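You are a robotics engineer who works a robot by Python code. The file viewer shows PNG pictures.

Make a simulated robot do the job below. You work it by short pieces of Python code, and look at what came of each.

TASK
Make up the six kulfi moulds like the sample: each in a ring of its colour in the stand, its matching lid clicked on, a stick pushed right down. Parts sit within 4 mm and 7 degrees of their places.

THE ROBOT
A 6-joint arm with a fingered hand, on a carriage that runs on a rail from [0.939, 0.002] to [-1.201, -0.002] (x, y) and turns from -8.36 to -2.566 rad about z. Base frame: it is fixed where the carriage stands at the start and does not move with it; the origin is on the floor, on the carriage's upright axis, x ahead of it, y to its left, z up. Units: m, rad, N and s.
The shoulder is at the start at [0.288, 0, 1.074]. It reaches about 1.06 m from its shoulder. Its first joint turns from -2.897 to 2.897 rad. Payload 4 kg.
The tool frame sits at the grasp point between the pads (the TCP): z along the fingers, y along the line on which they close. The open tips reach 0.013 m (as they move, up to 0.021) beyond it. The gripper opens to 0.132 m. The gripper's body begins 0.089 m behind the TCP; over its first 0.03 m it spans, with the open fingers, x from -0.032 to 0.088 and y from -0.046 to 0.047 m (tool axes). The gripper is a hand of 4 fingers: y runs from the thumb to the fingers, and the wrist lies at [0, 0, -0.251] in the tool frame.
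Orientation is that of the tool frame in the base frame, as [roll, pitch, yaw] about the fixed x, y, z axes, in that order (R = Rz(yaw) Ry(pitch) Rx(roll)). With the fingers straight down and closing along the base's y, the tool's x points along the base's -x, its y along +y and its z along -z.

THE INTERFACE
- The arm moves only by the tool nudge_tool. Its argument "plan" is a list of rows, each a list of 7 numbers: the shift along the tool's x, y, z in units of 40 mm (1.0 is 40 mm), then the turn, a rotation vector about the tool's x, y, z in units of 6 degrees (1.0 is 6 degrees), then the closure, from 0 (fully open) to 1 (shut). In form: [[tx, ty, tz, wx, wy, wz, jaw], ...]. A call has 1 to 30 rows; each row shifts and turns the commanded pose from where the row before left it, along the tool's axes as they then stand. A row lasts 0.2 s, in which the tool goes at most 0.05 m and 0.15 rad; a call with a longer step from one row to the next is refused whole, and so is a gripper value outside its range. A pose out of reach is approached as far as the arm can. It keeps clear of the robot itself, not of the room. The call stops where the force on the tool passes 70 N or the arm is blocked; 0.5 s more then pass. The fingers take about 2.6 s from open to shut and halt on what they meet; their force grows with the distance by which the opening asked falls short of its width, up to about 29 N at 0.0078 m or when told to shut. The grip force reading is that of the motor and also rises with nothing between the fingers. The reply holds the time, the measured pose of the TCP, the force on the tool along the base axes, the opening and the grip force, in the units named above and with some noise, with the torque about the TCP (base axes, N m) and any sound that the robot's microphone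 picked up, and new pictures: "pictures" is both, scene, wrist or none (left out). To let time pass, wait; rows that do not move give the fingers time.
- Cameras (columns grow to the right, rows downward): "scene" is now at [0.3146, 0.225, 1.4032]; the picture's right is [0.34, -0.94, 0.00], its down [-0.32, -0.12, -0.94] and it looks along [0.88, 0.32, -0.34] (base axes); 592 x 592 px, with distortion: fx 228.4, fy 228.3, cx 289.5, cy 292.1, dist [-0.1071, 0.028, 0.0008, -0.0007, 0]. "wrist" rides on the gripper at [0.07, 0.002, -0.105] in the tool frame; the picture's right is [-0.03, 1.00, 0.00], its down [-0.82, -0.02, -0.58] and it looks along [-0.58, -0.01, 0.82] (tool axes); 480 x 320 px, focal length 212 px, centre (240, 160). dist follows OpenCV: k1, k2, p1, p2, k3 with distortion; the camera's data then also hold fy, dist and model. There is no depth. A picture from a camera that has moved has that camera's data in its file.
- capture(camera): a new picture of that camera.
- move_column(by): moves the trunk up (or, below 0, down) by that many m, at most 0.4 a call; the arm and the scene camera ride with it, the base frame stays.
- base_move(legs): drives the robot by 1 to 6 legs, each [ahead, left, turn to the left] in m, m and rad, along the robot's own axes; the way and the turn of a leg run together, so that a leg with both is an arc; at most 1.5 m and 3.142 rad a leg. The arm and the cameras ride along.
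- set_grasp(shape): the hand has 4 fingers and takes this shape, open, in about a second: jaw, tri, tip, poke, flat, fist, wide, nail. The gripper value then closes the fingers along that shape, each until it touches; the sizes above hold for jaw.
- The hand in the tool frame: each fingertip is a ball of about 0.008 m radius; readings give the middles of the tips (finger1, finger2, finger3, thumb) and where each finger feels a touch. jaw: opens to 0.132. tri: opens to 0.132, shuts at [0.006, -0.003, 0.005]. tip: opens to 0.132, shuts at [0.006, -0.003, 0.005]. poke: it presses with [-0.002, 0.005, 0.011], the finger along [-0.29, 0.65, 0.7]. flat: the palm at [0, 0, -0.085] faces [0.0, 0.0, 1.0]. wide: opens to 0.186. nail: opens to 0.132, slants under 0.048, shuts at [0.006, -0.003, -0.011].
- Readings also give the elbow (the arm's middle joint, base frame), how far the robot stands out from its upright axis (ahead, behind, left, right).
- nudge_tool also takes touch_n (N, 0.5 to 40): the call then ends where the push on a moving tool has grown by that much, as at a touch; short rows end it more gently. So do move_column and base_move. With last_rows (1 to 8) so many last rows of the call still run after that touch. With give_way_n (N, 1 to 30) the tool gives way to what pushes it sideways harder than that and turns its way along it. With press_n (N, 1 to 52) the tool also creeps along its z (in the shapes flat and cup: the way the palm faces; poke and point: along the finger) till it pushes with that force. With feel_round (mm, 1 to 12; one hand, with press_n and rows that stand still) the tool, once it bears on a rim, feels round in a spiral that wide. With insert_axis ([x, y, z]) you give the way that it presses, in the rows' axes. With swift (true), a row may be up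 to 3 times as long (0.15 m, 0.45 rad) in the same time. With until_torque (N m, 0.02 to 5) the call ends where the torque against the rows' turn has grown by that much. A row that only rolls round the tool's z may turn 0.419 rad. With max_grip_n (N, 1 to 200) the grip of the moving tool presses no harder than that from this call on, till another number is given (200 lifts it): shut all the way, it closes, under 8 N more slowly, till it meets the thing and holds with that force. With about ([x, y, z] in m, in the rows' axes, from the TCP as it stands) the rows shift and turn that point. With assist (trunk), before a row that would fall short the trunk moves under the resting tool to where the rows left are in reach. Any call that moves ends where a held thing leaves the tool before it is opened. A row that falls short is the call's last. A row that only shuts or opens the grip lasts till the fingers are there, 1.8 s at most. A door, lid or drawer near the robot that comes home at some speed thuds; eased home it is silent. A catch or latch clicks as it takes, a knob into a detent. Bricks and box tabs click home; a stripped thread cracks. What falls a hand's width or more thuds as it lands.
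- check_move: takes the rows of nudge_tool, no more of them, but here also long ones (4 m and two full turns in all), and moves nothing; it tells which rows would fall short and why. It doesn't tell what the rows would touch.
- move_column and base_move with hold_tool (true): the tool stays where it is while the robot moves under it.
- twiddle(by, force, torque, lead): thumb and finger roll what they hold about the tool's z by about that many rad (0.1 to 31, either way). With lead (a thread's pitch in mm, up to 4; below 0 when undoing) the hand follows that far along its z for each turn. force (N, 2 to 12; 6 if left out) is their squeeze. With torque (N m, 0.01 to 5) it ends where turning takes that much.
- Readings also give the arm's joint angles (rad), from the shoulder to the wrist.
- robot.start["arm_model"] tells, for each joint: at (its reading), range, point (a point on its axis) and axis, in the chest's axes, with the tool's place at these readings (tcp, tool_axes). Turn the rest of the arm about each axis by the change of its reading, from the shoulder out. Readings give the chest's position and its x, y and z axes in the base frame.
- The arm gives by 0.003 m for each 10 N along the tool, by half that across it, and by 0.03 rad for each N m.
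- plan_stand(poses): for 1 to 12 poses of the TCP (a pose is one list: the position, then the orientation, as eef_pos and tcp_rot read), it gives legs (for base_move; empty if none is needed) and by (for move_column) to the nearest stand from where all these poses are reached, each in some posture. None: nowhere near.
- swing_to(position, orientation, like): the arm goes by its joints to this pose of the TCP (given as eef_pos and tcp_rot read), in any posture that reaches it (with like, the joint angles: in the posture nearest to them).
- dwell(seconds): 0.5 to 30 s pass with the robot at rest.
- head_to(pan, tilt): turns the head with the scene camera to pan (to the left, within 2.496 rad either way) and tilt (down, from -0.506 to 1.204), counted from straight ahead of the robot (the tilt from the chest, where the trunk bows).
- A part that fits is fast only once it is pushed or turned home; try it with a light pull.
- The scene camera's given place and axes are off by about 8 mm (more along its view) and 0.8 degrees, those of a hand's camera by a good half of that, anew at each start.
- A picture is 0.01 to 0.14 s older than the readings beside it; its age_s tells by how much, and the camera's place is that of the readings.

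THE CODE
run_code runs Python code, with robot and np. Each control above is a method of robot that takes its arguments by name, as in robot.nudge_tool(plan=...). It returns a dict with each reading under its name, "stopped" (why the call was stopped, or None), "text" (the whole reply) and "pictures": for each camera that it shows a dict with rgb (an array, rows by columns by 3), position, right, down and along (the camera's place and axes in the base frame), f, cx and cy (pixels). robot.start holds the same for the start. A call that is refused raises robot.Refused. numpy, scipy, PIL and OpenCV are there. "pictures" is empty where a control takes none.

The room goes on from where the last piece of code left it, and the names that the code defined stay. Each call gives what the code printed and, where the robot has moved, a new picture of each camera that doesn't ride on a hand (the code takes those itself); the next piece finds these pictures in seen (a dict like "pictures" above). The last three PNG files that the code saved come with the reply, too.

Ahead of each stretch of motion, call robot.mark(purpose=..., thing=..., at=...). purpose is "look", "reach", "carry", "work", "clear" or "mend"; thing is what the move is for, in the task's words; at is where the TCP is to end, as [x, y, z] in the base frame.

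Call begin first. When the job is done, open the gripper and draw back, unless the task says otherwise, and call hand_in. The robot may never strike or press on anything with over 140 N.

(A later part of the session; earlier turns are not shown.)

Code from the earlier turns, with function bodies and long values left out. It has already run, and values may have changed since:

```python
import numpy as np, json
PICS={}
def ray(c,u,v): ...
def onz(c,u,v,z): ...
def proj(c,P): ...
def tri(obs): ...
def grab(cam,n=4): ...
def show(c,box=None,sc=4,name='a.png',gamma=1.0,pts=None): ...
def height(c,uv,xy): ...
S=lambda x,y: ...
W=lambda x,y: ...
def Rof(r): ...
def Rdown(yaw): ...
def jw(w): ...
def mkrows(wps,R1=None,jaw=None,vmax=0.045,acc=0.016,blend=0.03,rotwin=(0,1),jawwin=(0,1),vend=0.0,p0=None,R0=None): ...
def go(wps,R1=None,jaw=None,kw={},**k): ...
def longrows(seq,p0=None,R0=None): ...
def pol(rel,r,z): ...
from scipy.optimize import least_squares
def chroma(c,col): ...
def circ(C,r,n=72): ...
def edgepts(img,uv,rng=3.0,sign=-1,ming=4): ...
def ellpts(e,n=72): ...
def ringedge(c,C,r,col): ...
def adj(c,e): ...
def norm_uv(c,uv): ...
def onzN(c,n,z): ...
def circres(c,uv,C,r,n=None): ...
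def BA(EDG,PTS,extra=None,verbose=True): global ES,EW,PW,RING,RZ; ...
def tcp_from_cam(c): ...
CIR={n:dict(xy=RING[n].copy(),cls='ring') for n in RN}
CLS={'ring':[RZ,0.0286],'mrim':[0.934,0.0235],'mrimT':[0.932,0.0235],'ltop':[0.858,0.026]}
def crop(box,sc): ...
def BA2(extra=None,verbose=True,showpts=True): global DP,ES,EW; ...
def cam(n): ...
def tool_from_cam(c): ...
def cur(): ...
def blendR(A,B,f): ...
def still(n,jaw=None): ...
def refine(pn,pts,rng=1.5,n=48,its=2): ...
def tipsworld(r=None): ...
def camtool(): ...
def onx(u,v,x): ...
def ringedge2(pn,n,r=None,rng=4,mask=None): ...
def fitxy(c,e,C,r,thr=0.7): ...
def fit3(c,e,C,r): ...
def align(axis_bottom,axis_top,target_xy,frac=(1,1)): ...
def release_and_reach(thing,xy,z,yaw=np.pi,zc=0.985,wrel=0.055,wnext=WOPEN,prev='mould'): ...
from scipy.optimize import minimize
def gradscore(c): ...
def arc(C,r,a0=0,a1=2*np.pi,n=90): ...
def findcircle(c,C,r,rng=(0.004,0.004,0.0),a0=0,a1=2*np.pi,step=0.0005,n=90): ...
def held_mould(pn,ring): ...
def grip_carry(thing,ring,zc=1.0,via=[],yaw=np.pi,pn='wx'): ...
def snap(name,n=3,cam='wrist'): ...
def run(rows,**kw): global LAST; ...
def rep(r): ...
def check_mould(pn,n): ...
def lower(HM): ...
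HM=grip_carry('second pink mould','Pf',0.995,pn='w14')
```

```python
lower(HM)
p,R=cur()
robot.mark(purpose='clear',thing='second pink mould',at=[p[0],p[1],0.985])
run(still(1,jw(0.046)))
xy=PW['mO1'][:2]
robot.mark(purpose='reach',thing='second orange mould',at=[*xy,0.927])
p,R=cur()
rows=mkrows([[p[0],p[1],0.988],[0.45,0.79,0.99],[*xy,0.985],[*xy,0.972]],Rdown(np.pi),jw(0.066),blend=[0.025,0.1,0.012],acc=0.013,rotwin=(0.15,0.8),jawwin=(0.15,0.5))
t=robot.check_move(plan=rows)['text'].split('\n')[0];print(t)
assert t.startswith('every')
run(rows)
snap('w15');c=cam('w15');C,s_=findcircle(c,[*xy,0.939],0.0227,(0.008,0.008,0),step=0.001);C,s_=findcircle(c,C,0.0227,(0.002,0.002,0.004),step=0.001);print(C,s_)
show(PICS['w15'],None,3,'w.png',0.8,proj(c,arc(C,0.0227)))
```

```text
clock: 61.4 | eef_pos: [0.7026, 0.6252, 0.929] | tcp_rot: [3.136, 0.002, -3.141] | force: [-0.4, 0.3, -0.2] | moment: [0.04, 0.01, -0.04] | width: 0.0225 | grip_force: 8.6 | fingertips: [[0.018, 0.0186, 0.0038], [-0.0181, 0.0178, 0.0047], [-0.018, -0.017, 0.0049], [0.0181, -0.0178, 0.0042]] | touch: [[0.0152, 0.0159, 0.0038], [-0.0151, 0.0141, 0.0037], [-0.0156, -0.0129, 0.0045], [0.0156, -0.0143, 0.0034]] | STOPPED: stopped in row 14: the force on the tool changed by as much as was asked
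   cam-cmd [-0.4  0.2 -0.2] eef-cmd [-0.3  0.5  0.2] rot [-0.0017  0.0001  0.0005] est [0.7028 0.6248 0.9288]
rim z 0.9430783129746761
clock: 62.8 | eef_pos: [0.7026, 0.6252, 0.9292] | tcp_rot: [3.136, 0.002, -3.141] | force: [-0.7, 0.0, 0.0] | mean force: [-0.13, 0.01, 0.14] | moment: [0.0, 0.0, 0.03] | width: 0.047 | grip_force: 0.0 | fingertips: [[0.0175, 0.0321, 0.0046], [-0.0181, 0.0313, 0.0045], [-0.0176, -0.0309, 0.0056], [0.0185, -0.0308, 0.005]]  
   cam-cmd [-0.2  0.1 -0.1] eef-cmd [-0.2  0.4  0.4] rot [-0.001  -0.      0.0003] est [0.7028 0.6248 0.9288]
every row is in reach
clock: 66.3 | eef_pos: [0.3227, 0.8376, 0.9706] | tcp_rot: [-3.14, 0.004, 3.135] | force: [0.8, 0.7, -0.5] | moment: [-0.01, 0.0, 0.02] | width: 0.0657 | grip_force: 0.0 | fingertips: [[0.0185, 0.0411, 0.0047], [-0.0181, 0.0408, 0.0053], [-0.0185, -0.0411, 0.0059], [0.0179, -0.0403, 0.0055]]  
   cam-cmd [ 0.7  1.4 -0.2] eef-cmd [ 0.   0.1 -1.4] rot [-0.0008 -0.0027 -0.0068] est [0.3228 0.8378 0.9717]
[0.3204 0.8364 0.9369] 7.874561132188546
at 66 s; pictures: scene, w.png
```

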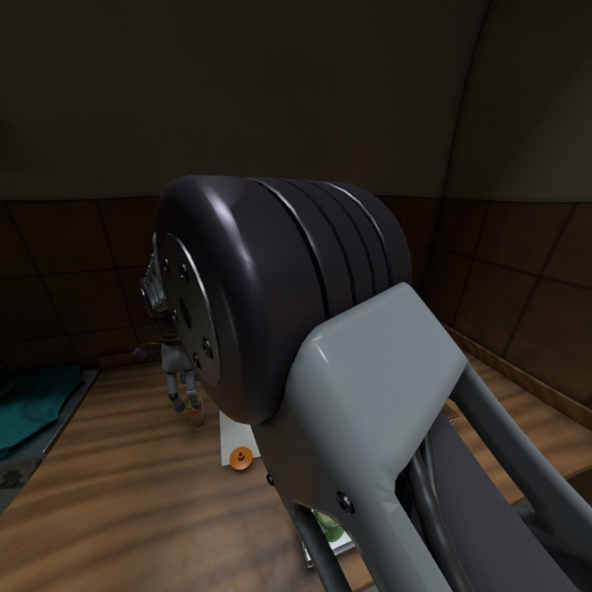

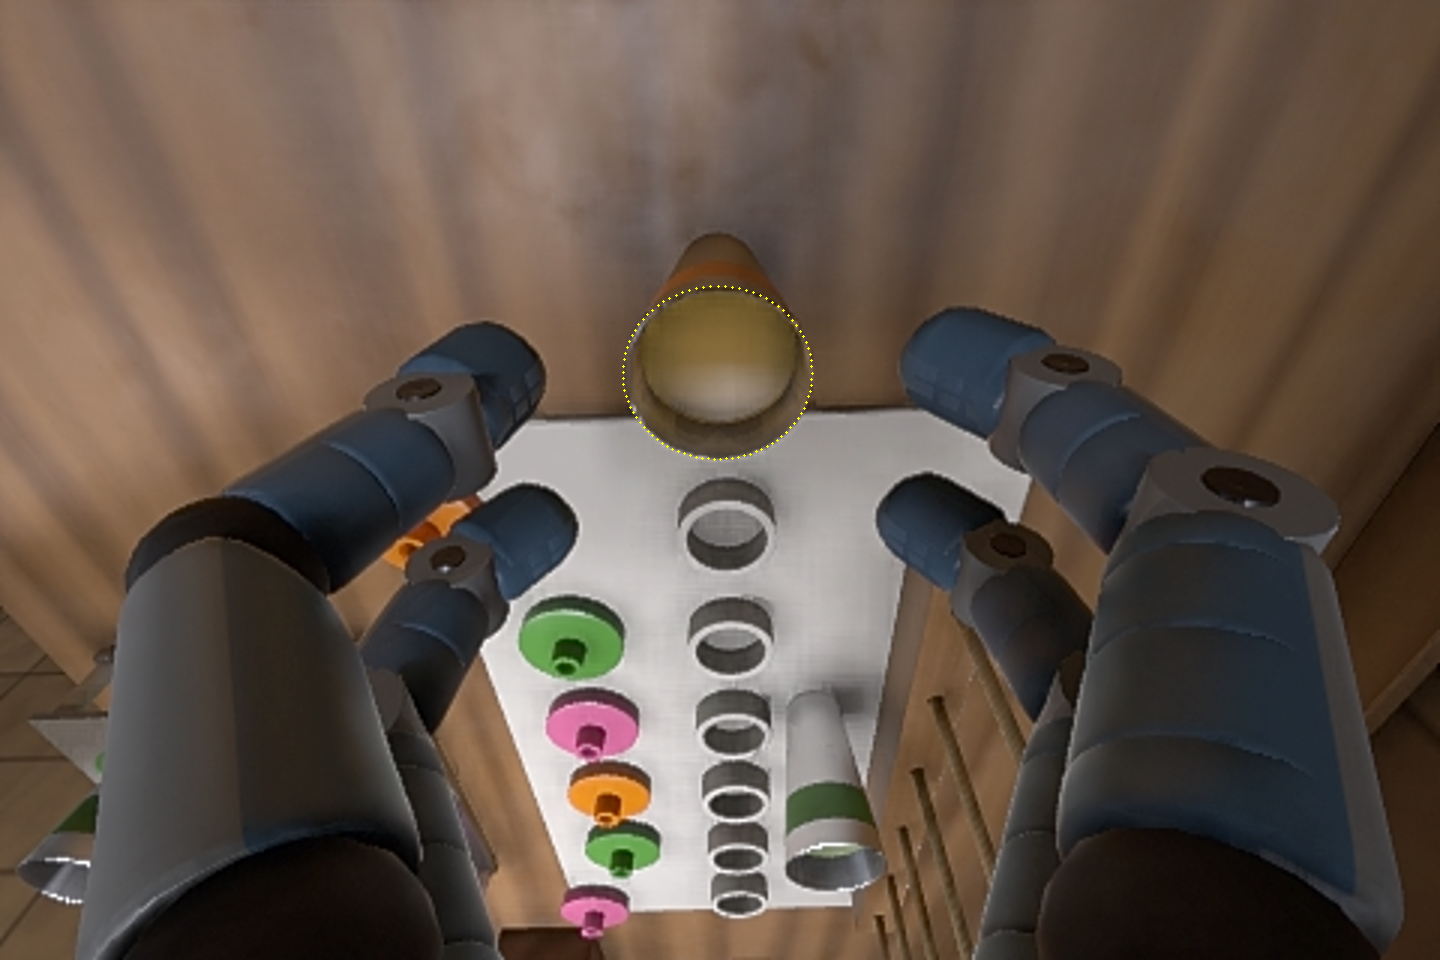

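```python
CIR['mO1']=dict(xy=C[:2].copy(),cls='mrimT');CLS['mrimT']=[C[2],0.0229]
go([[C[0]+0.0003,C[1]-0.0008,0.9255]],Rdown(np.pi),jw(0.056),vmax=0.025,acc=0.012)
snap('w16');c=cam('w16');C2,s_=findcircle(c,C,0.0227,(0.003,0.003,0),step=0.001);p,R=cur();d=R.T@(C2-p);print('rim in tool',d,s_)
assert abs(d[0])<0.002 and abs(d[1]-0.0008)<0.002
HM=grip_carry('second orange mould','Of',0.992,via=[[0.46,0.78,0.995]],pn='w17')
```

```text
clock: 67.3 | eef_pos: [0.3201, 0.8354, 0.9254] | tcp_rot: [-3.141, 0.003, -3.14] | force: [0.6, -0.6, 0.4] | moment: [-0.01, 0.04, 0.03] | width: 0.0562 | grip_force: 0.0 | fingertips: [[0.018, 0.0365, 0.0057], [-0.018, 0.0358, 0.0053], [-0.0171, -0.0361, 0.0054], [0.0174, -0.0354, 0.0052]]  
   cam-cmd [ 0.5  0.5 -0.5] eef-cmd [-0.6 -0.2 -0.1] rot [-0.0003 -0.0029  0.0015] est [0.3207 0.8357 0.9254]
rim in tool [ 0.0011  0.0013 -0.0115] 8.580797642134705
clock: 69.0 | eef_pos: [0.3202, 0.8354, 0.9255] | tcp_rot: [3.141, 0.002, -3.14] | force: [-0.1, 0.1, 0.5] | mean force: [-0.24, 0.13, 0.25] | moment: [-0.01, -0.01, 0.0] | width: 0.0243 | grip_force: 8.8 | fingertips: [[0.0182, 0.0171, 0.0052], [-0.0181, 0.0192, 0.0051], [-0.018, -0.0209, 0.005], [0.0194, -0.0202, 0.0055]] | touch: [[0.0152, 0.013, 0.0046], [-0.0136, 0.0156, 0.0041], [-0.0143, -0.016, 0.0038], [0.0149, -0.0155, 0.0036]]  
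   cam-cmd [ 0.6  0.3 -0.2] eef-cmd [-0.5 -0.3  0.1] rot [ 0.0005 -0.0013  0.001 ] est [0.3207 0.8357 0.9254]
clock: 72.5 | eef_pos: [0.6273, 0.6237, 0.9932] | tcp_rot: [3.141, 0.002, -3.14] | force: [-0.3, 0.7, -1.4] | moment: [0.02, 0.02, -0.02] | width: 0.0239 | grip_force: 8.6 | fingertips: [[0.0186, 0.017, 0.0056], [-0.0181, 0.0192, 0.0051], [-0.018, -0.0206, 0.0052], [0.0181, -0.0187, 0.0053]] | touch: [[0.0152, 0.0129, 0.0043], [-0.0139, 0.0154, 0.0046], [-0.015, -0.0165, 0.0043], [0.0156, -0.015, 0.0037]]  
   cam-cmd [-0.1 -1.3  0.5] eef-cmd [-0.2  0.3  1.2] rot [-0.0004 -0.0012  0.0012] est [0.6275 0.6232 0.9923]
rim [0.6272 0.6219 1.003 ] foot [0.6268 0.6237 0.918 ] ring [0.6277 0.6254 0.8956] model [0.6275 0.6244] tcp [0.6275 0.6232 0.9923] [ 8.7 10.2 10.9]
at 73 s; pictures: scene, w.png
```

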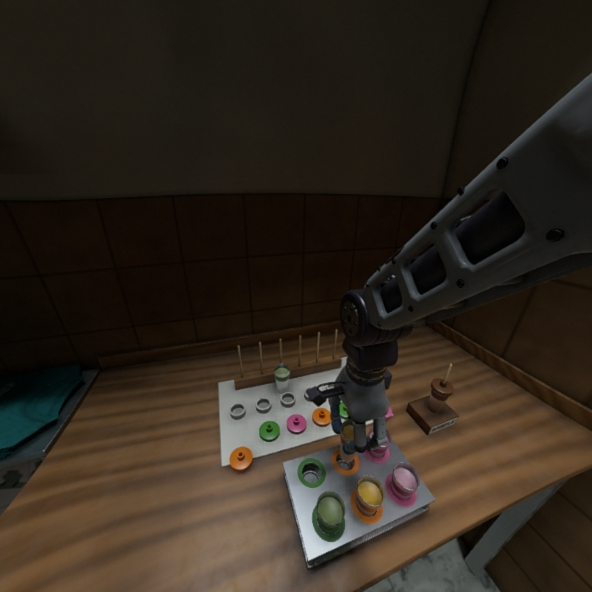

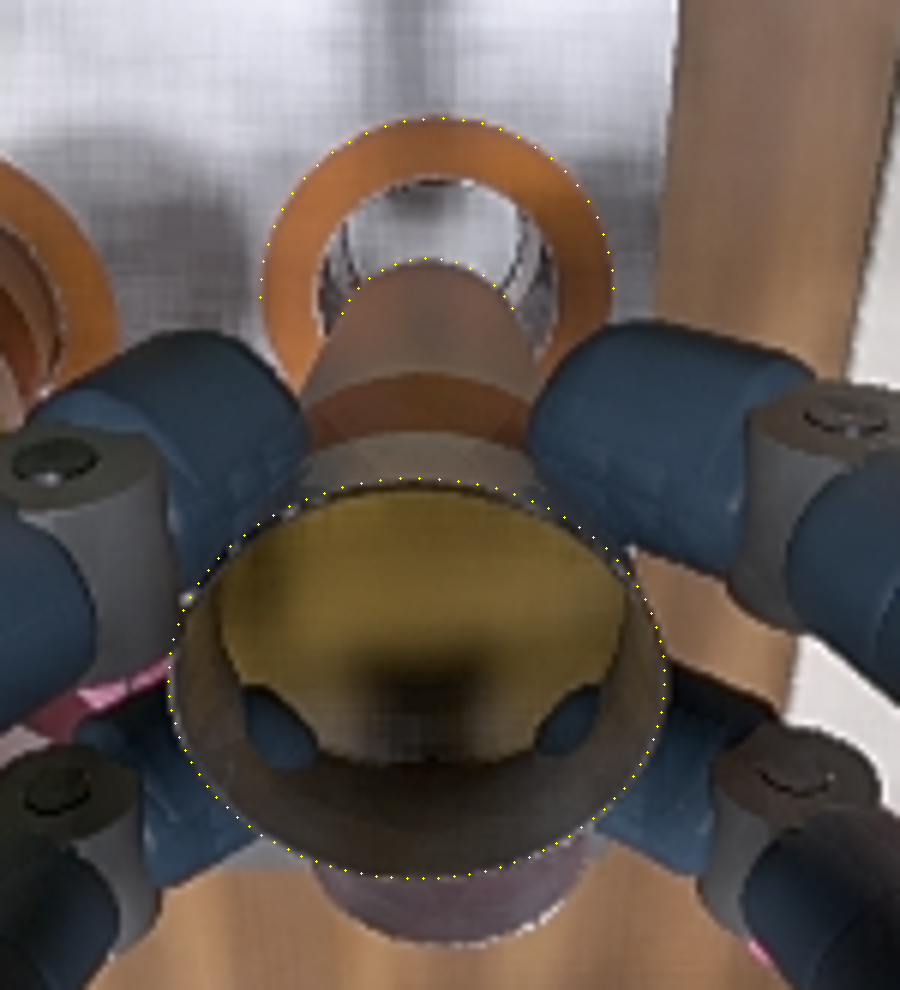

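```python
def lower(HM):
    Cr,Cf,Rg=HM
    xy,R1=align(Cf,Cr,Rg[:2],(0.6,1))
    z=cur()[0][2]
    rows=mkrows([[*xy,z-0.018],[*xy,0.924]],R1,vmax=0.006,acc=0.006,rotwin=(0,0.25),blend=0.005)
    r=run(rows,touch_n=3);zr=Cr[2]-z+cur()[0][2];print('rim z',zr)
    assert r['stopped'] and abs(zr-0.944)<0.002
lower(HM)
p,R=cur()
robot.mark(purpose='clear',thing='second orange mould',at=[p[0],p[1],0.985])
run(still(1,jw(0.046)))
xy=CIR['mG1']['xy']+[0,0.0005]
robot.mark(purpose='reach',thing='second green mould',at=[*xy,0.929])
p,R=cur()
rows=mkrows([[p[0],p[1],0.988],[xy[0],xy[1]-0.02,0.988],[*xy,0.968]],Rdown(-np.pi/2),jw(0.06),blend=[0.025,0.015],acc=0.013,rotwin=(0.1,0.85),jawwin=(0.17,0.5))
t=robot.check_move(plan=rows)['text'].split('\n')[0];print(t,len(rows))
assert t.startswith('every')
run(rows)
snap('w18');c=cam('w18');C,s_=findcircle(c,[*xy,CLS['mrim'][0]],0.0227,(0.006,0.006,0),step=0.001);print(C,s_)
show(PICS['w18'],None,3,'w.png',0.8,proj(c,arc(C,0.0227)))
```

```text
clock: 75.9 | eef_pos: [0.6278, 0.6262, 0.9359] | tcp_rot: [-3.119, 0.006, -3.141] | force: [0.7, 0.5, 1.5] | moment: [0.01, -0.01, 0.0] | width: 0.0234 | grip_force: 8.9 | fingertips: [[0.0186, 0.017, 0.0056], [-0.0181, 0.0192, 0.0051], [-0.018, -0.0206, 0.0052], [0.019, -0.0182, 0.0046]] | touch: [[0.0137, 0.0129, 0.0038], [-0.0139, 0.0154, 0.005], [-0.0147, -0.0155, 0.0041], [0.014, -0.0145, 0.0046]] | STOPPED: stopped in row 13: the force on the tool changed by as much as was asked
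   cam-cmd [-0.8 -0.1 -0.8] eef-cmd [-0.3 -0.3  0.8] rot [-0.0015 -0.0026  0.0008] est [0.6279 0.6264 0.9351]
rim z 0.9457480225694272
clock: 77.3 | eef_pos: [0.6278, 0.6262, 0.936] | tcp_rot: [-3.119, 0.004, -3.141] | force: [0.6, -0.4, -1.0] | mean force: [-0.11, 0.09, 0.2] | moment: [0.02, 0.02, 0.03] | width: 0.0468 | grip_force: 0.1 | fingertips: [[0.018, 0.031, 0.0054], [-0.017, 0.0305, 0.0059], [-0.0186, -0.031, 0.0045], [0.0183, -0.0313, 0.0052]]  
   cam-cmd [-0.6 -0.1 -0.7] eef-cmd [-0.1 -0.2  0.9] rot [-0.0011 -0.0007  0.0006] est [0.6279 0.6264 0.9351]
every row is in reach 18
clock: 81.4 | eef_pos: [0.5606, 0.8811, 0.9656] | tcp_rot: [-3.141, -0.003, -1.575] | force: [0.4, 0.9, -0.4] | moment: [0.04, -0.05, 0.03] | width: 0.0592 | grip_force: 0.1 | fingertips: [[0.0178, 0.0378, 0.0048], [-0.0175, 0.0373, 0.0048], [-0.0184, -0.0381, 0.0052], [0.0177, -0.0386, 0.0049]]  
   cam-cmd [-0.2  0.3 -2.2] eef-cmd [ 0.1 -1.2 -2.4] rot [-0.0029  0.0009 -0.0044] est [0.5605 0.8822 0.9672]
[0.5593 0.8827 0.9409] 7.986513545490302
at 81 s; pictures: scene, w.png
```

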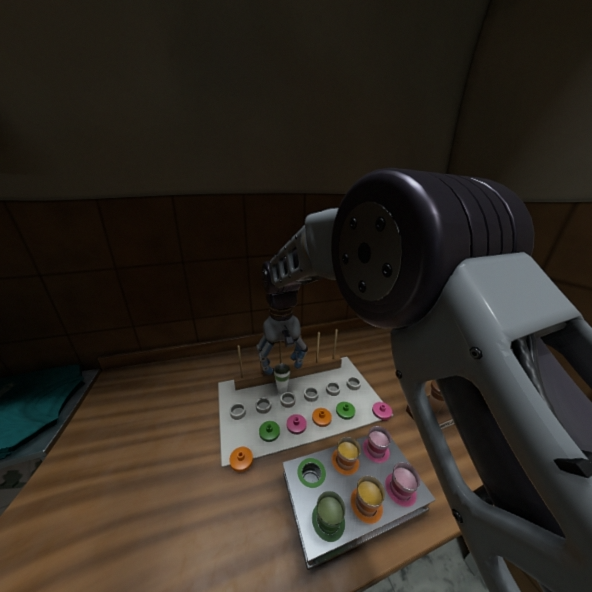

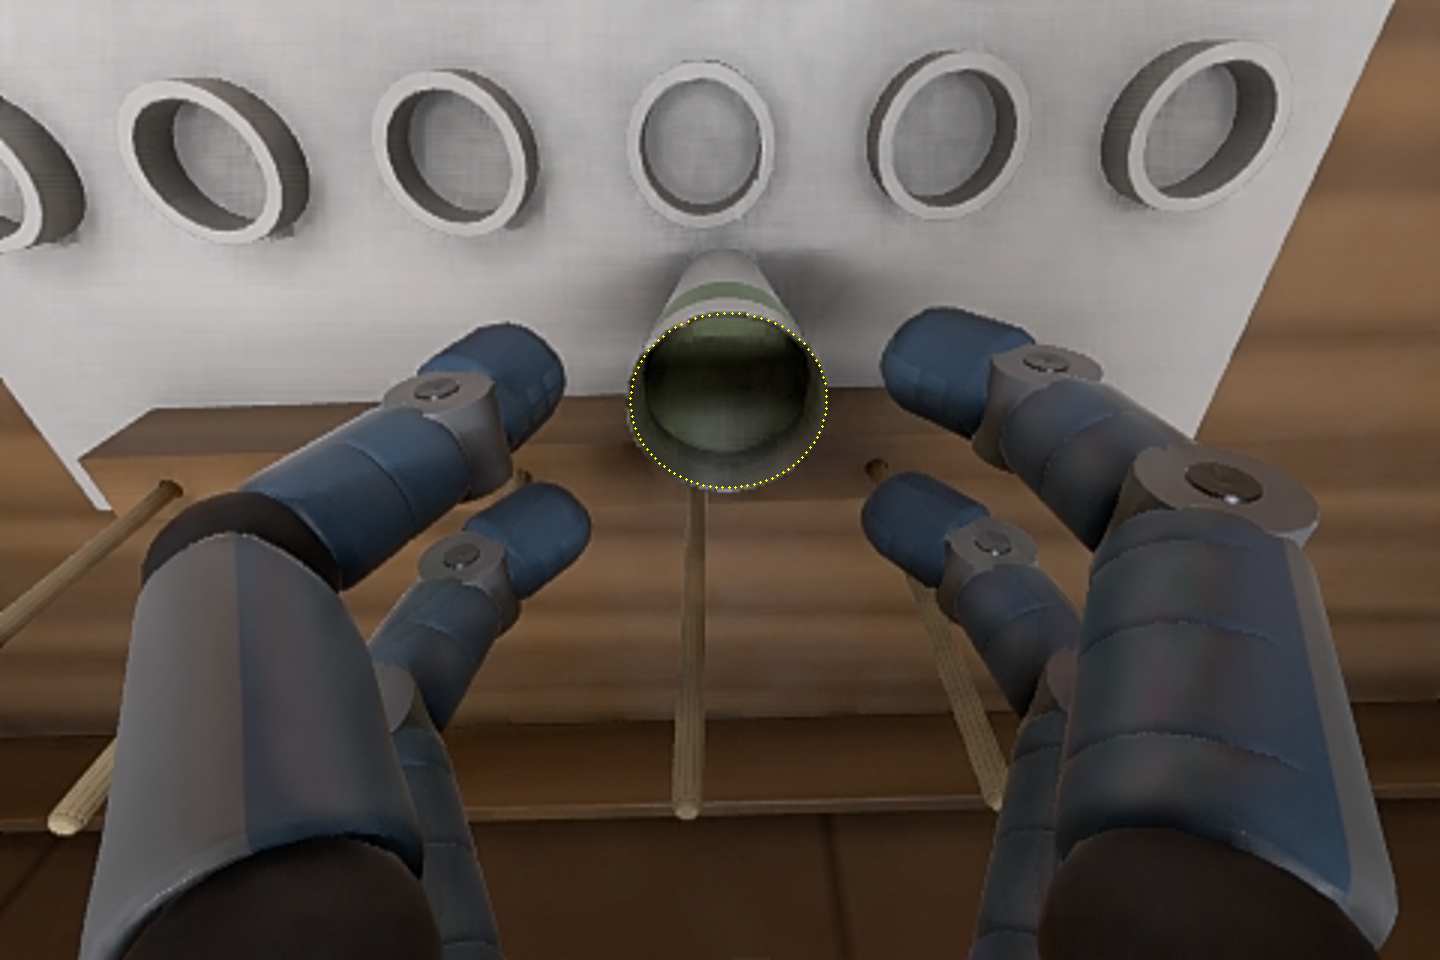

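```python
snap('s18',6,'scene');c2=cam('s18');pts=[]
for n in ['Gn','On','Pn','Of','Pf']:
    Cx,s_=findcircle(c2,[*CIR[n]['xy'],0.944],0.0227,(0.003,0.003,0),step=0.001);print(n,np.round((Cx[:2]-CIR[n]['xy'])*1e3,1),round(s_,1));pts.append(proj(c2,arc([*CIR[n]['xy'],0.944],0.0227,n=40)))
show(PICS['s18'],(290,415,440,555),7,'a.png',0.75,np.vstack(pts))
go([[C[0]+0.0005,C[1]-0.0003,0.929]],Rdown(-np.pi/2),jw(0.055),vmax=0.025,acc=0.012)
CIR['mG1']['xy']=C[:2].copy()
d=check_mould('w19','mG1')
```

```text
Gn [-0.2 -0.1] 9.5
On [-0.2 -0. ] 7.9
Pn [-0.1 -2.1] 6.6
Of [-2.1 -5.8] 6.7
Pf [ 0.4 -2.8] 6.7
clock: 82.6 | eef_pos: [0.5601, 0.8821, 0.9286] | tcp_rot: [-3.141, -0.003, -1.575] | force: [0.4, 0.5, -0.6] | moment: [-0.03, -0.05, -0.02] | width: 0.0552 | grip_force: 0.1 | fingertips: [[0.0178, 0.0352, 0.0046], [-0.0174, 0.035, 0.0053], [-0.0183, -0.0349, 0.0054], [0.0178, -0.0349, 0.0045]]  
   cam-cmd [ 1.8  0.6 -1.2] eef-cmd [ 0.3 -0.3 -0.4] rot [-0.0038 -0.0002 -0.0045] est [0.5602 0.8825 0.9287]
rim in tool [-0.0006 -0.0005 -0.0122] 7.754563465140648
at 83 s; pictures: scene, a.png, w.png
```

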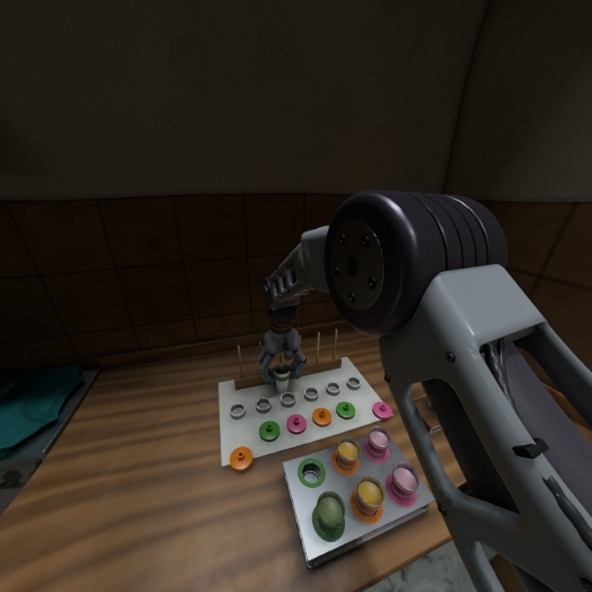

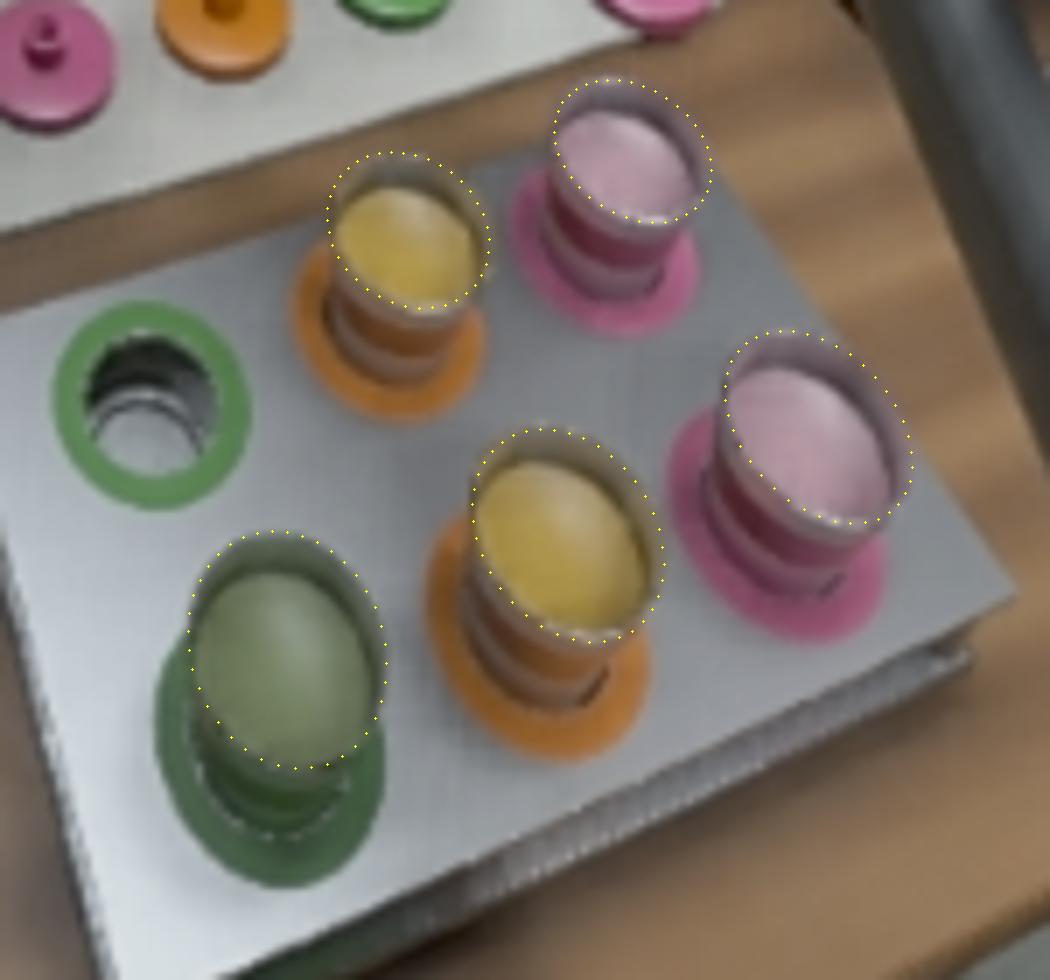

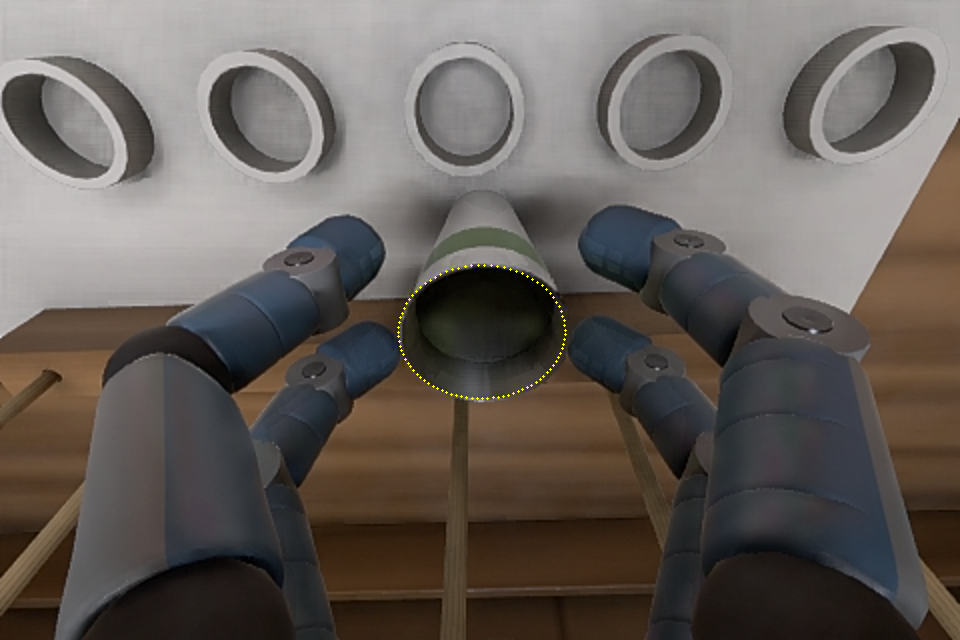

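```python
HM=grip_carry('second green mould','Gf',0.995,pn='w20')
```

```text
clock: 84.5 | eef_pos: [0.5601, 0.8821, 0.9283] | tcp_rot: [-3.141, -0.003, -1.575] | force: [0.4, 0.1, 0.4] | mean force: [0.12, 0.03, 0.02] | moment: [-0.03, 0.0, -0.01] | width: 0.0234 | grip_force: 6.8 | fingertips: [[0.0183, 0.0183, 0.0047], [-0.0172, 0.0211, 0.005], [-0.018, -0.0209, 0.0049], [0.0182, -0.0186, 0.0049]] | touch: [[0.013, 0.0151, 0.0055], [-0.0142, 0.0145, 0.0037], [-0.0151, -0.0168, 0.0042], [0.0138, -0.014, 0.0044]]  
   cam-cmd [ 1.5  0.5 -1.3] eef-cmd [-0.1 -0.4 -0.4] rot [-0.0022 -0.0002 -0.003 ] est [0.5602 0.8825 0.9286]
clock: 89.2 | eef_pos: [0.5534, 0.6245, 0.9945] | tcp_rot: [-3.139, -0.002, -3.14] | force: [0.3, -0.7, -0.5] | moment: [0.03, -0.01, -0.03] | width: 0.023 | grip_force: 8.6 | fingertips: [[0.0171, 0.016, 0.0037], [-0.0172, 0.0186, 0.0038], [-0.0182, -0.0194, 0.0045], [0.0187, -0.0174, 0.0044]] | touch: [[0.0139, 0.0141, 0.0037], [-0.016, 0.0134, 0.0039], [-0.0155, -0.0163, 0.0036], [0.0137, -0.0135, 0.0046]]  
   cam-cmd [ 1.3 -0.2  0.1] eef-cmd [ 0.8  1.  -0.5] rot [-0.0014  0.003   0.0011] est [0.553  0.6237 0.9949]
rim [0.5539 0.6231 1.0103] foot [0.5526 0.6235 0.9253] ring [0.5529 0.6254 0.8956] model [0.5526 0.6245] tcp [0.553  0.6237 0.9949] [ 8.8  9.8 11.7]
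at 89 s; pictures: scene, w.png
```

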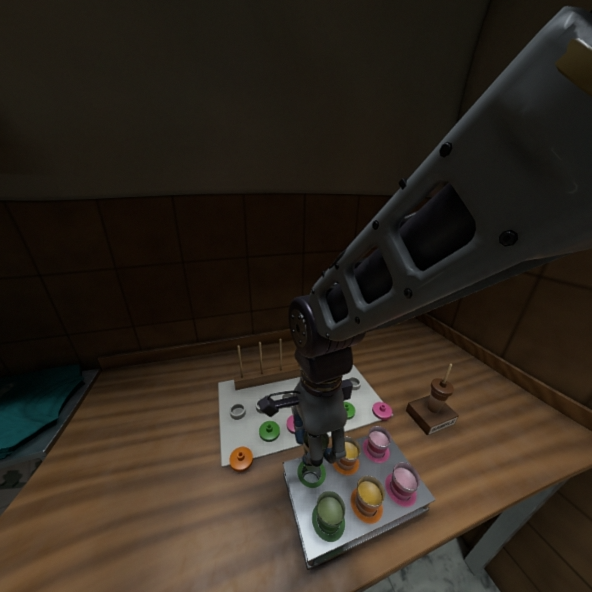

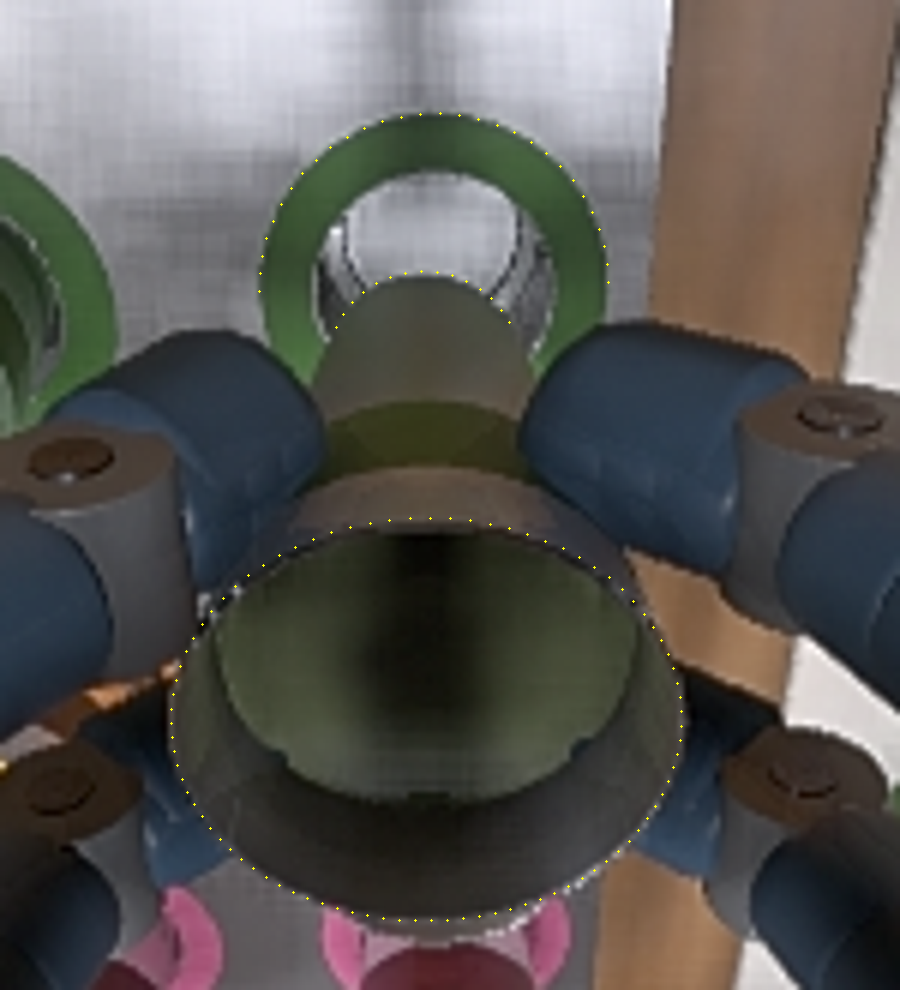

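```python
lower(HM)
p,R=cur()
robot.mark(purpose='clear',thing='second green mould',at=[p[0],p[1],0.985])
run(still(1,jw(0.046)))
snap('w21');show(PICS['w21'],None,2,'w.png',0.8)
show(PICS['w15'],(160,185,240,320),9,'a.png',0.8)
show(PICS['w13'],(60,0,200,135),8,'b.png',0.8)
```

```text
clock: 92.8 | eef_pos: [0.5532, 0.6249, 0.9287] | tcp_rot: [-3.137, 0.006, -3.138] | force: [-1.2, 0.3, -0.2] | moment: [0.04, 0.02, 0.0] | width: 0.0234 | grip_force: 9.3 | fingertips: [[0.0171, 0.016, 0.0037], [-0.0172, 0.0186, 0.0038], [-0.0182, -0.0194, 0.0045], [0.0188, -0.0169, 0.0046]] | touch: [[0.0142, 0.0128, 0.0039], [-0.0165, 0.0135, 0.0025], [-0.0161, -0.0163, 0.0035], [0.0132, -0.0146, 0.0039]] | STOPPED: stopped in row 13: the force on the tool changed by as much as was asked
   cam-cmd [ 1.3 -0.2 -0.1] eef-cmd [ 0.8 -0.9  0.1] rot [-0.0007  0.0024  0.0029] est [0.5528 0.6256 0.9286]
rim z 0.9439521563712931
clock: 94.1 | eef_pos: [0.5532, 0.6249, 0.9289] | tcp_rot: [-3.137, 0.006, -3.138] | force: [0.1, 0.0, -0.5] | mean force: [0.07, 0.31, -0.04] | moment: [-0.04, 0.0, -0.01] | width: 0.0459 | grip_force: 0.0 | fingertips: [[0.0185, 0.0311, 0.0053], [-0.0177, 0.0312, 0.0046], [-0.0177, -0.0313, 0.0052], [0.0189, -0.0305, 0.0058]]  
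   cam-cmd [ 1. -0.  0.] eef-cmd [ 0.4 -0.7  0.3] rot [-0.0003  0.0016  0.0018] est [0.5529 0.6256 0.9286]
at 94 s; pictures: scene, w.png, a.png, b.png
```

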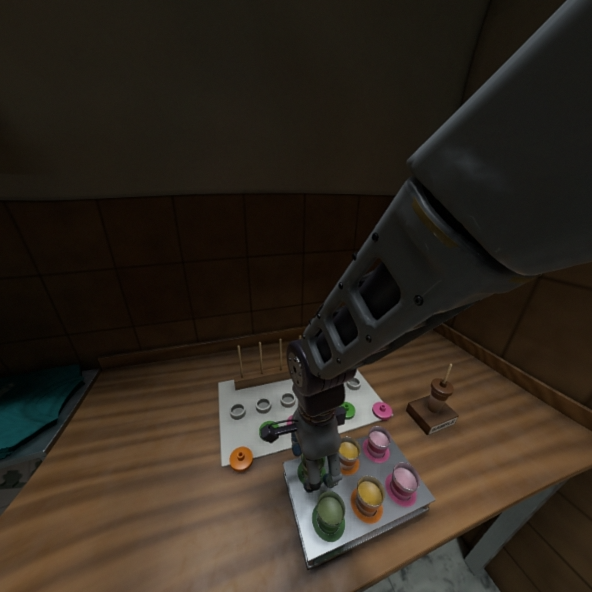

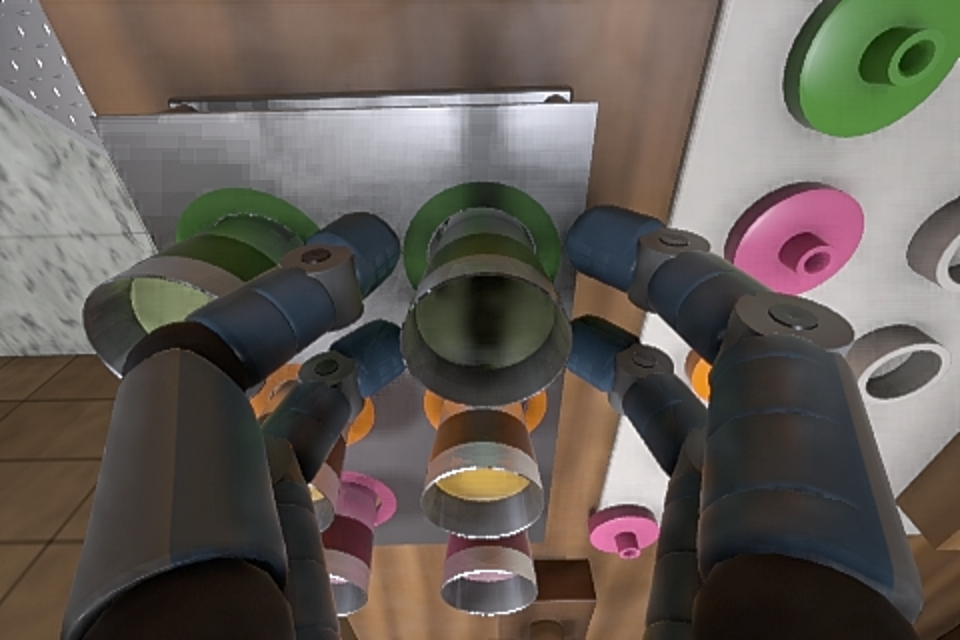

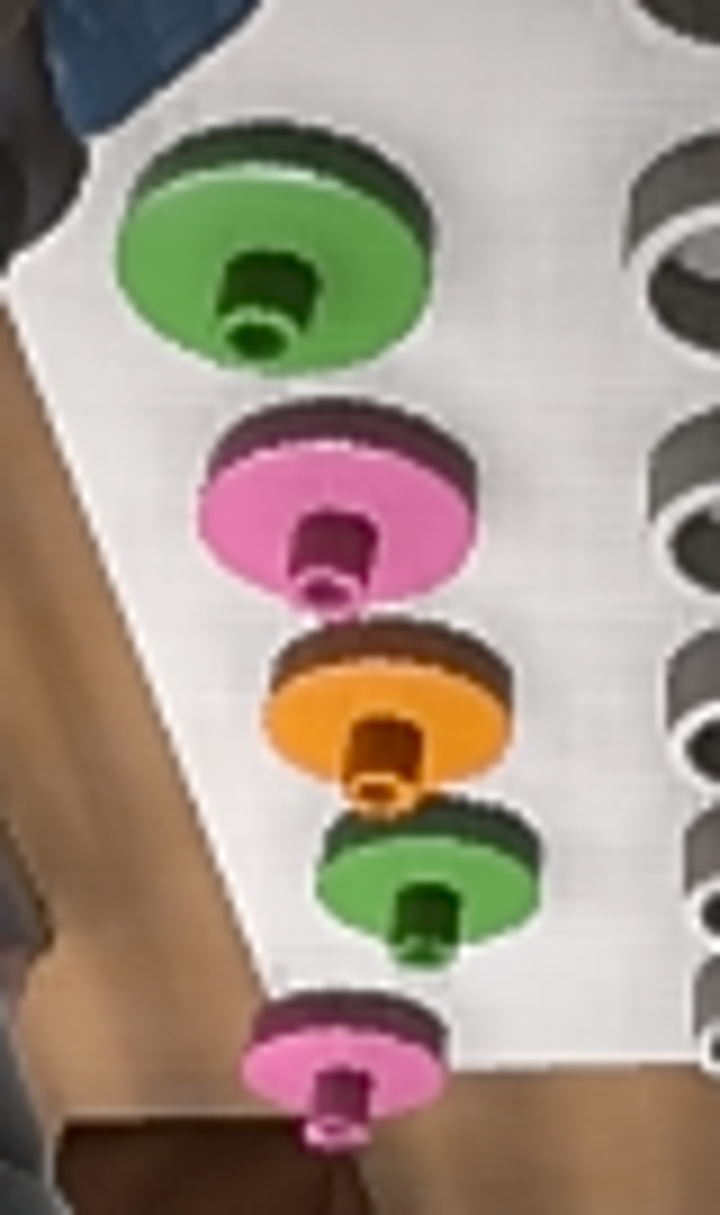

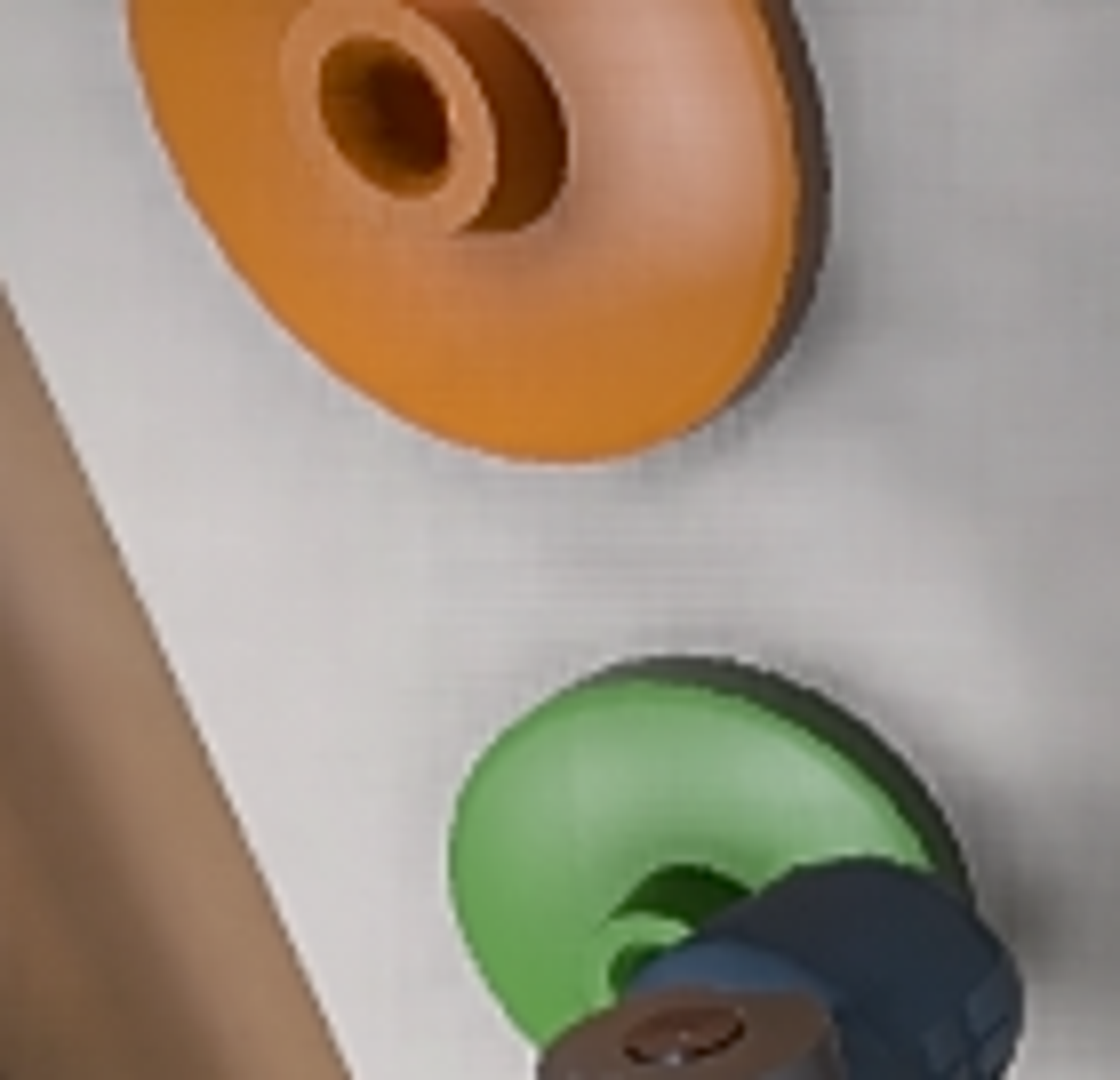

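```python
a=crop((160,185),9);c=cam('w15')
top=np.array([a(*p) for p in [(117,252),(432,272),(265,165),(285,376),(150,195),(390,205),(170,338),(385,345)]])
bot=np.array([a(*p) for p in [(270,119),(200,132),(350,137),(410,180),(150,168)]])
bossb=np.array([a(*p) for p in [(268,250),(230,262),(305,262),(320,283)]])
bosst=np.array([a(*p) for p in [(258,306),(220,325),(297,325)]])
hole=np.array([a(*p) for p in [(229,338),(285,340),(257,321),(257,358)]])
zb=0.8553
def f(x):
    X,Y,r,zt,zs,rb,zB,rh=x
    return np.r_[circres(c,top,[X,Y,zt],r),circres(c,bot,[X,Y,zb],r),circres(c,bossb,[X,Y,zs],rb),circres(c,bosst,[X,Y,zB],rb),circres(c,hole,[X,Y,zB],rh)]
s=least_squares(f,[0.495,0.758,0.026,0.864,0.866,0.007,0.877,0.004],x_scale=1e-3);print('X,Y,r,ztop,zbossbase,rboss,zboss,rhole',s.x,np.round(s.fun,1))
b=crop((60,0),8);c=cam('w13')
top=np.array([b(*p) for p in [(128,20),(200,225),(350,385),(560,464),(730,395),(798,200),(770,40)]])
bot=np.array([b(*p) for p in [(832,180),(800,320),(810,50)]])
bossb=np.array([b(*p) for p in [(570,140),(545,60),(550,210),(490,232)]])
bosst=np.array([b(*p) for p in [(497,150),(470,60),(470,225),(282,70),(340,200)]])
hole=np.array([b(*p) for p in [(320,90),(449,135),(365,37),(405,197),(345,160),(425,65)]])
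s=least_squares(f,[0.634,0.758,0.026,0.864,0.866,0.007,0.877,0.004],x_scale=1e-3);print('X,Y,r,ztop,zbossbase,rboss,zboss,rhole',s.x,np.round(s.fun,1))
print('stick dia',0.0+np.linalg.norm(onz(cam('w18'),673/3,812/3,1.007)-onz(cam('w18'),701/3,812/3,1.007)),np.linalg.norm(onz(cam('w4'),1335/3,197/3,1.007)-onz(cam('w4'),1381/3,197/3,1.007)))
```

```text
X,Y,r,ztop,zbossbase,rboss,zboss,rhole [0.4979 0.7587 0.0256 0.8646 0.8662 0.0075 0.8782 0.0045] [ 0.   0.2 -0.1  0.4 -0.1  0.3  0.1 -0.5  0.3 -0.   0.1 -0.2 -0.3 -0.   0.2 -0.1  0.1  0.4 -0.5 -0.   0.2 -0.2  0.1  0. ]
X,Y,r,ztop,zbossbase,rboss,zboss,rhole [0.6343 0.7596 0.026  0.865  0.8648 0.0078 0.8782 0.0048] [-0.1  0.4 -0.1 -0.2  0.   0.1  0.1  0.2 -0.5  0.2 -0.2  0.3  0.   0.5 -0.2  0.4  0.1 -0.6 -0.2 -0.  -1.   0.1  0.4  0.3  0.2]
stick dia 0.005474746270847713 0.006786524535616785
at 94 s; pictures: none, as the robot has not moved
```

```python
LID={n:PW['boss'+n][:2].copy() for n in ['O1','G1','P1','O2','G2','P2']};print(LID)
ZL=0.865;RL=0.026;HB=0.0132;RH=0.0047;RB=0.0077
def see_lid(pn,C0,rng=(0.004,0.004,0),extra=None,box=(160,50,330,215)):
    c=cam(pn);p,R=cur();ang=np.arctan2(R[1,0],R[0,0])
    sc=gradscore(c)
    def pts(C): return [proj(c,arc(C,RL,ang+np.pi-0.45,ang+np.pi+0.45,20)),proj(c,arc(C,RL,ang-0.45,ang+0.45,20)),proj(c,arc(C,RL,ang+1.25,ang+1.7,10)),proj(c,arc(C,RL,ang-1.7,ang-1.25,10)),proj(c,arc(C+[0,0,HB],RH,n=24)),proj(c,arc(C,RB,ang-1.3,ang+1.3,14)),proj(c,arc(C+[0,0,HB],RB,ang-1.2,ang+1.2,14))]
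    def score(C): return np.mean([sc(q) for q in pts(C)])
    C0=np.array(C0,float);ax=[np.arange(-q,q+1e-9,0.001) if q>0 else [0.] for q in rng]
    b=max((score(C0+[x,y,z]),x,y,z) for x in ax[0] for y in ax[1] for z in ax[2]);x0=np.array(b[1:])*1e3
    s=minimize(lambda x:-score(C0+x*1e-3),x0,method='Nelder-Mead',options=dict(xatol=0.02,fatol=0.002,initial_simplex=np.vstack([x0,x0+0.3*np.eye(3)])))
    C=C0+s.x*1e-3;print('lid top',C,'in tool',R.T@(C-p),round(-s.fun,1))
    show(PICS[pn],box,6,'w.png',0.8,np.vstack(pts(C)+(extra or [])));return C
def reach_lid(n,thing,pn,zc=0.985,via=[],yaw=np.pi):
    xy=LID[n];robot.mark(purpose='reach',thing=thing,at=[*xy,0.868]);p,R=cur()
    rows=mkrows([[p[0],p[1],zc]]+via+[[*xy,zc-0.01 if not via else via[-1][2]],[*xy,0.878]],Rdown(yaw),jw(0.064),blend=[0.025]+[0.04]*len(via)+[0.05],acc=0.013,rotwin=(0.15,0.7),jawwin=(0.2,0.6))
    t=robot.check_move(plan=rows)['text'].split('\n')[0]
    assert t.startswith('every'),t
    run(rows);snap(pn);return see_lid(pn,[*xy,ZL])
CL=reach_lid('P1','pink lid','w22')
```

```text
{'O1': array([0.4197, 0.7084]), 'G1': array([0.4948, 0.7588]), 'P1': array([0.5648, 0.7583]), 'O2': array([0.6342, 0.7584]), 'G2': array([0.704 , 0.7589]), 'P2': array([0.7989, 0.7256])}
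clock: 96.5 | eef_pos: [0.5642, 0.7591, 0.8794] | tcp_rot: [3.14, -0.002, -3.141] | force: [0.7, -0.3, 0.6] | moment: [-0.01, 0.02, -0.01] | width: 0.0633 | grip_force: 0.0 | fingertips: [[0.0181, 0.0399, 0.0047], [-0.0181, 0.0406, 0.0048], [-0.0177, -0.0404, 0.0049], [0.0181, -0.0407, 0.0056]]  
   cam-cmd [0.6 1.3 0.9] eef-cmd [-0.6  0.8  1.4] rot [0.0021 0.0022 0.0013] est [0.5648 0.7587 0.8784]
lid top [0.5664 0.7597 0.8648] in tool [-0.0016  0.001   0.0136] 8.6
at 97 s; pictures: scene, w.png
```

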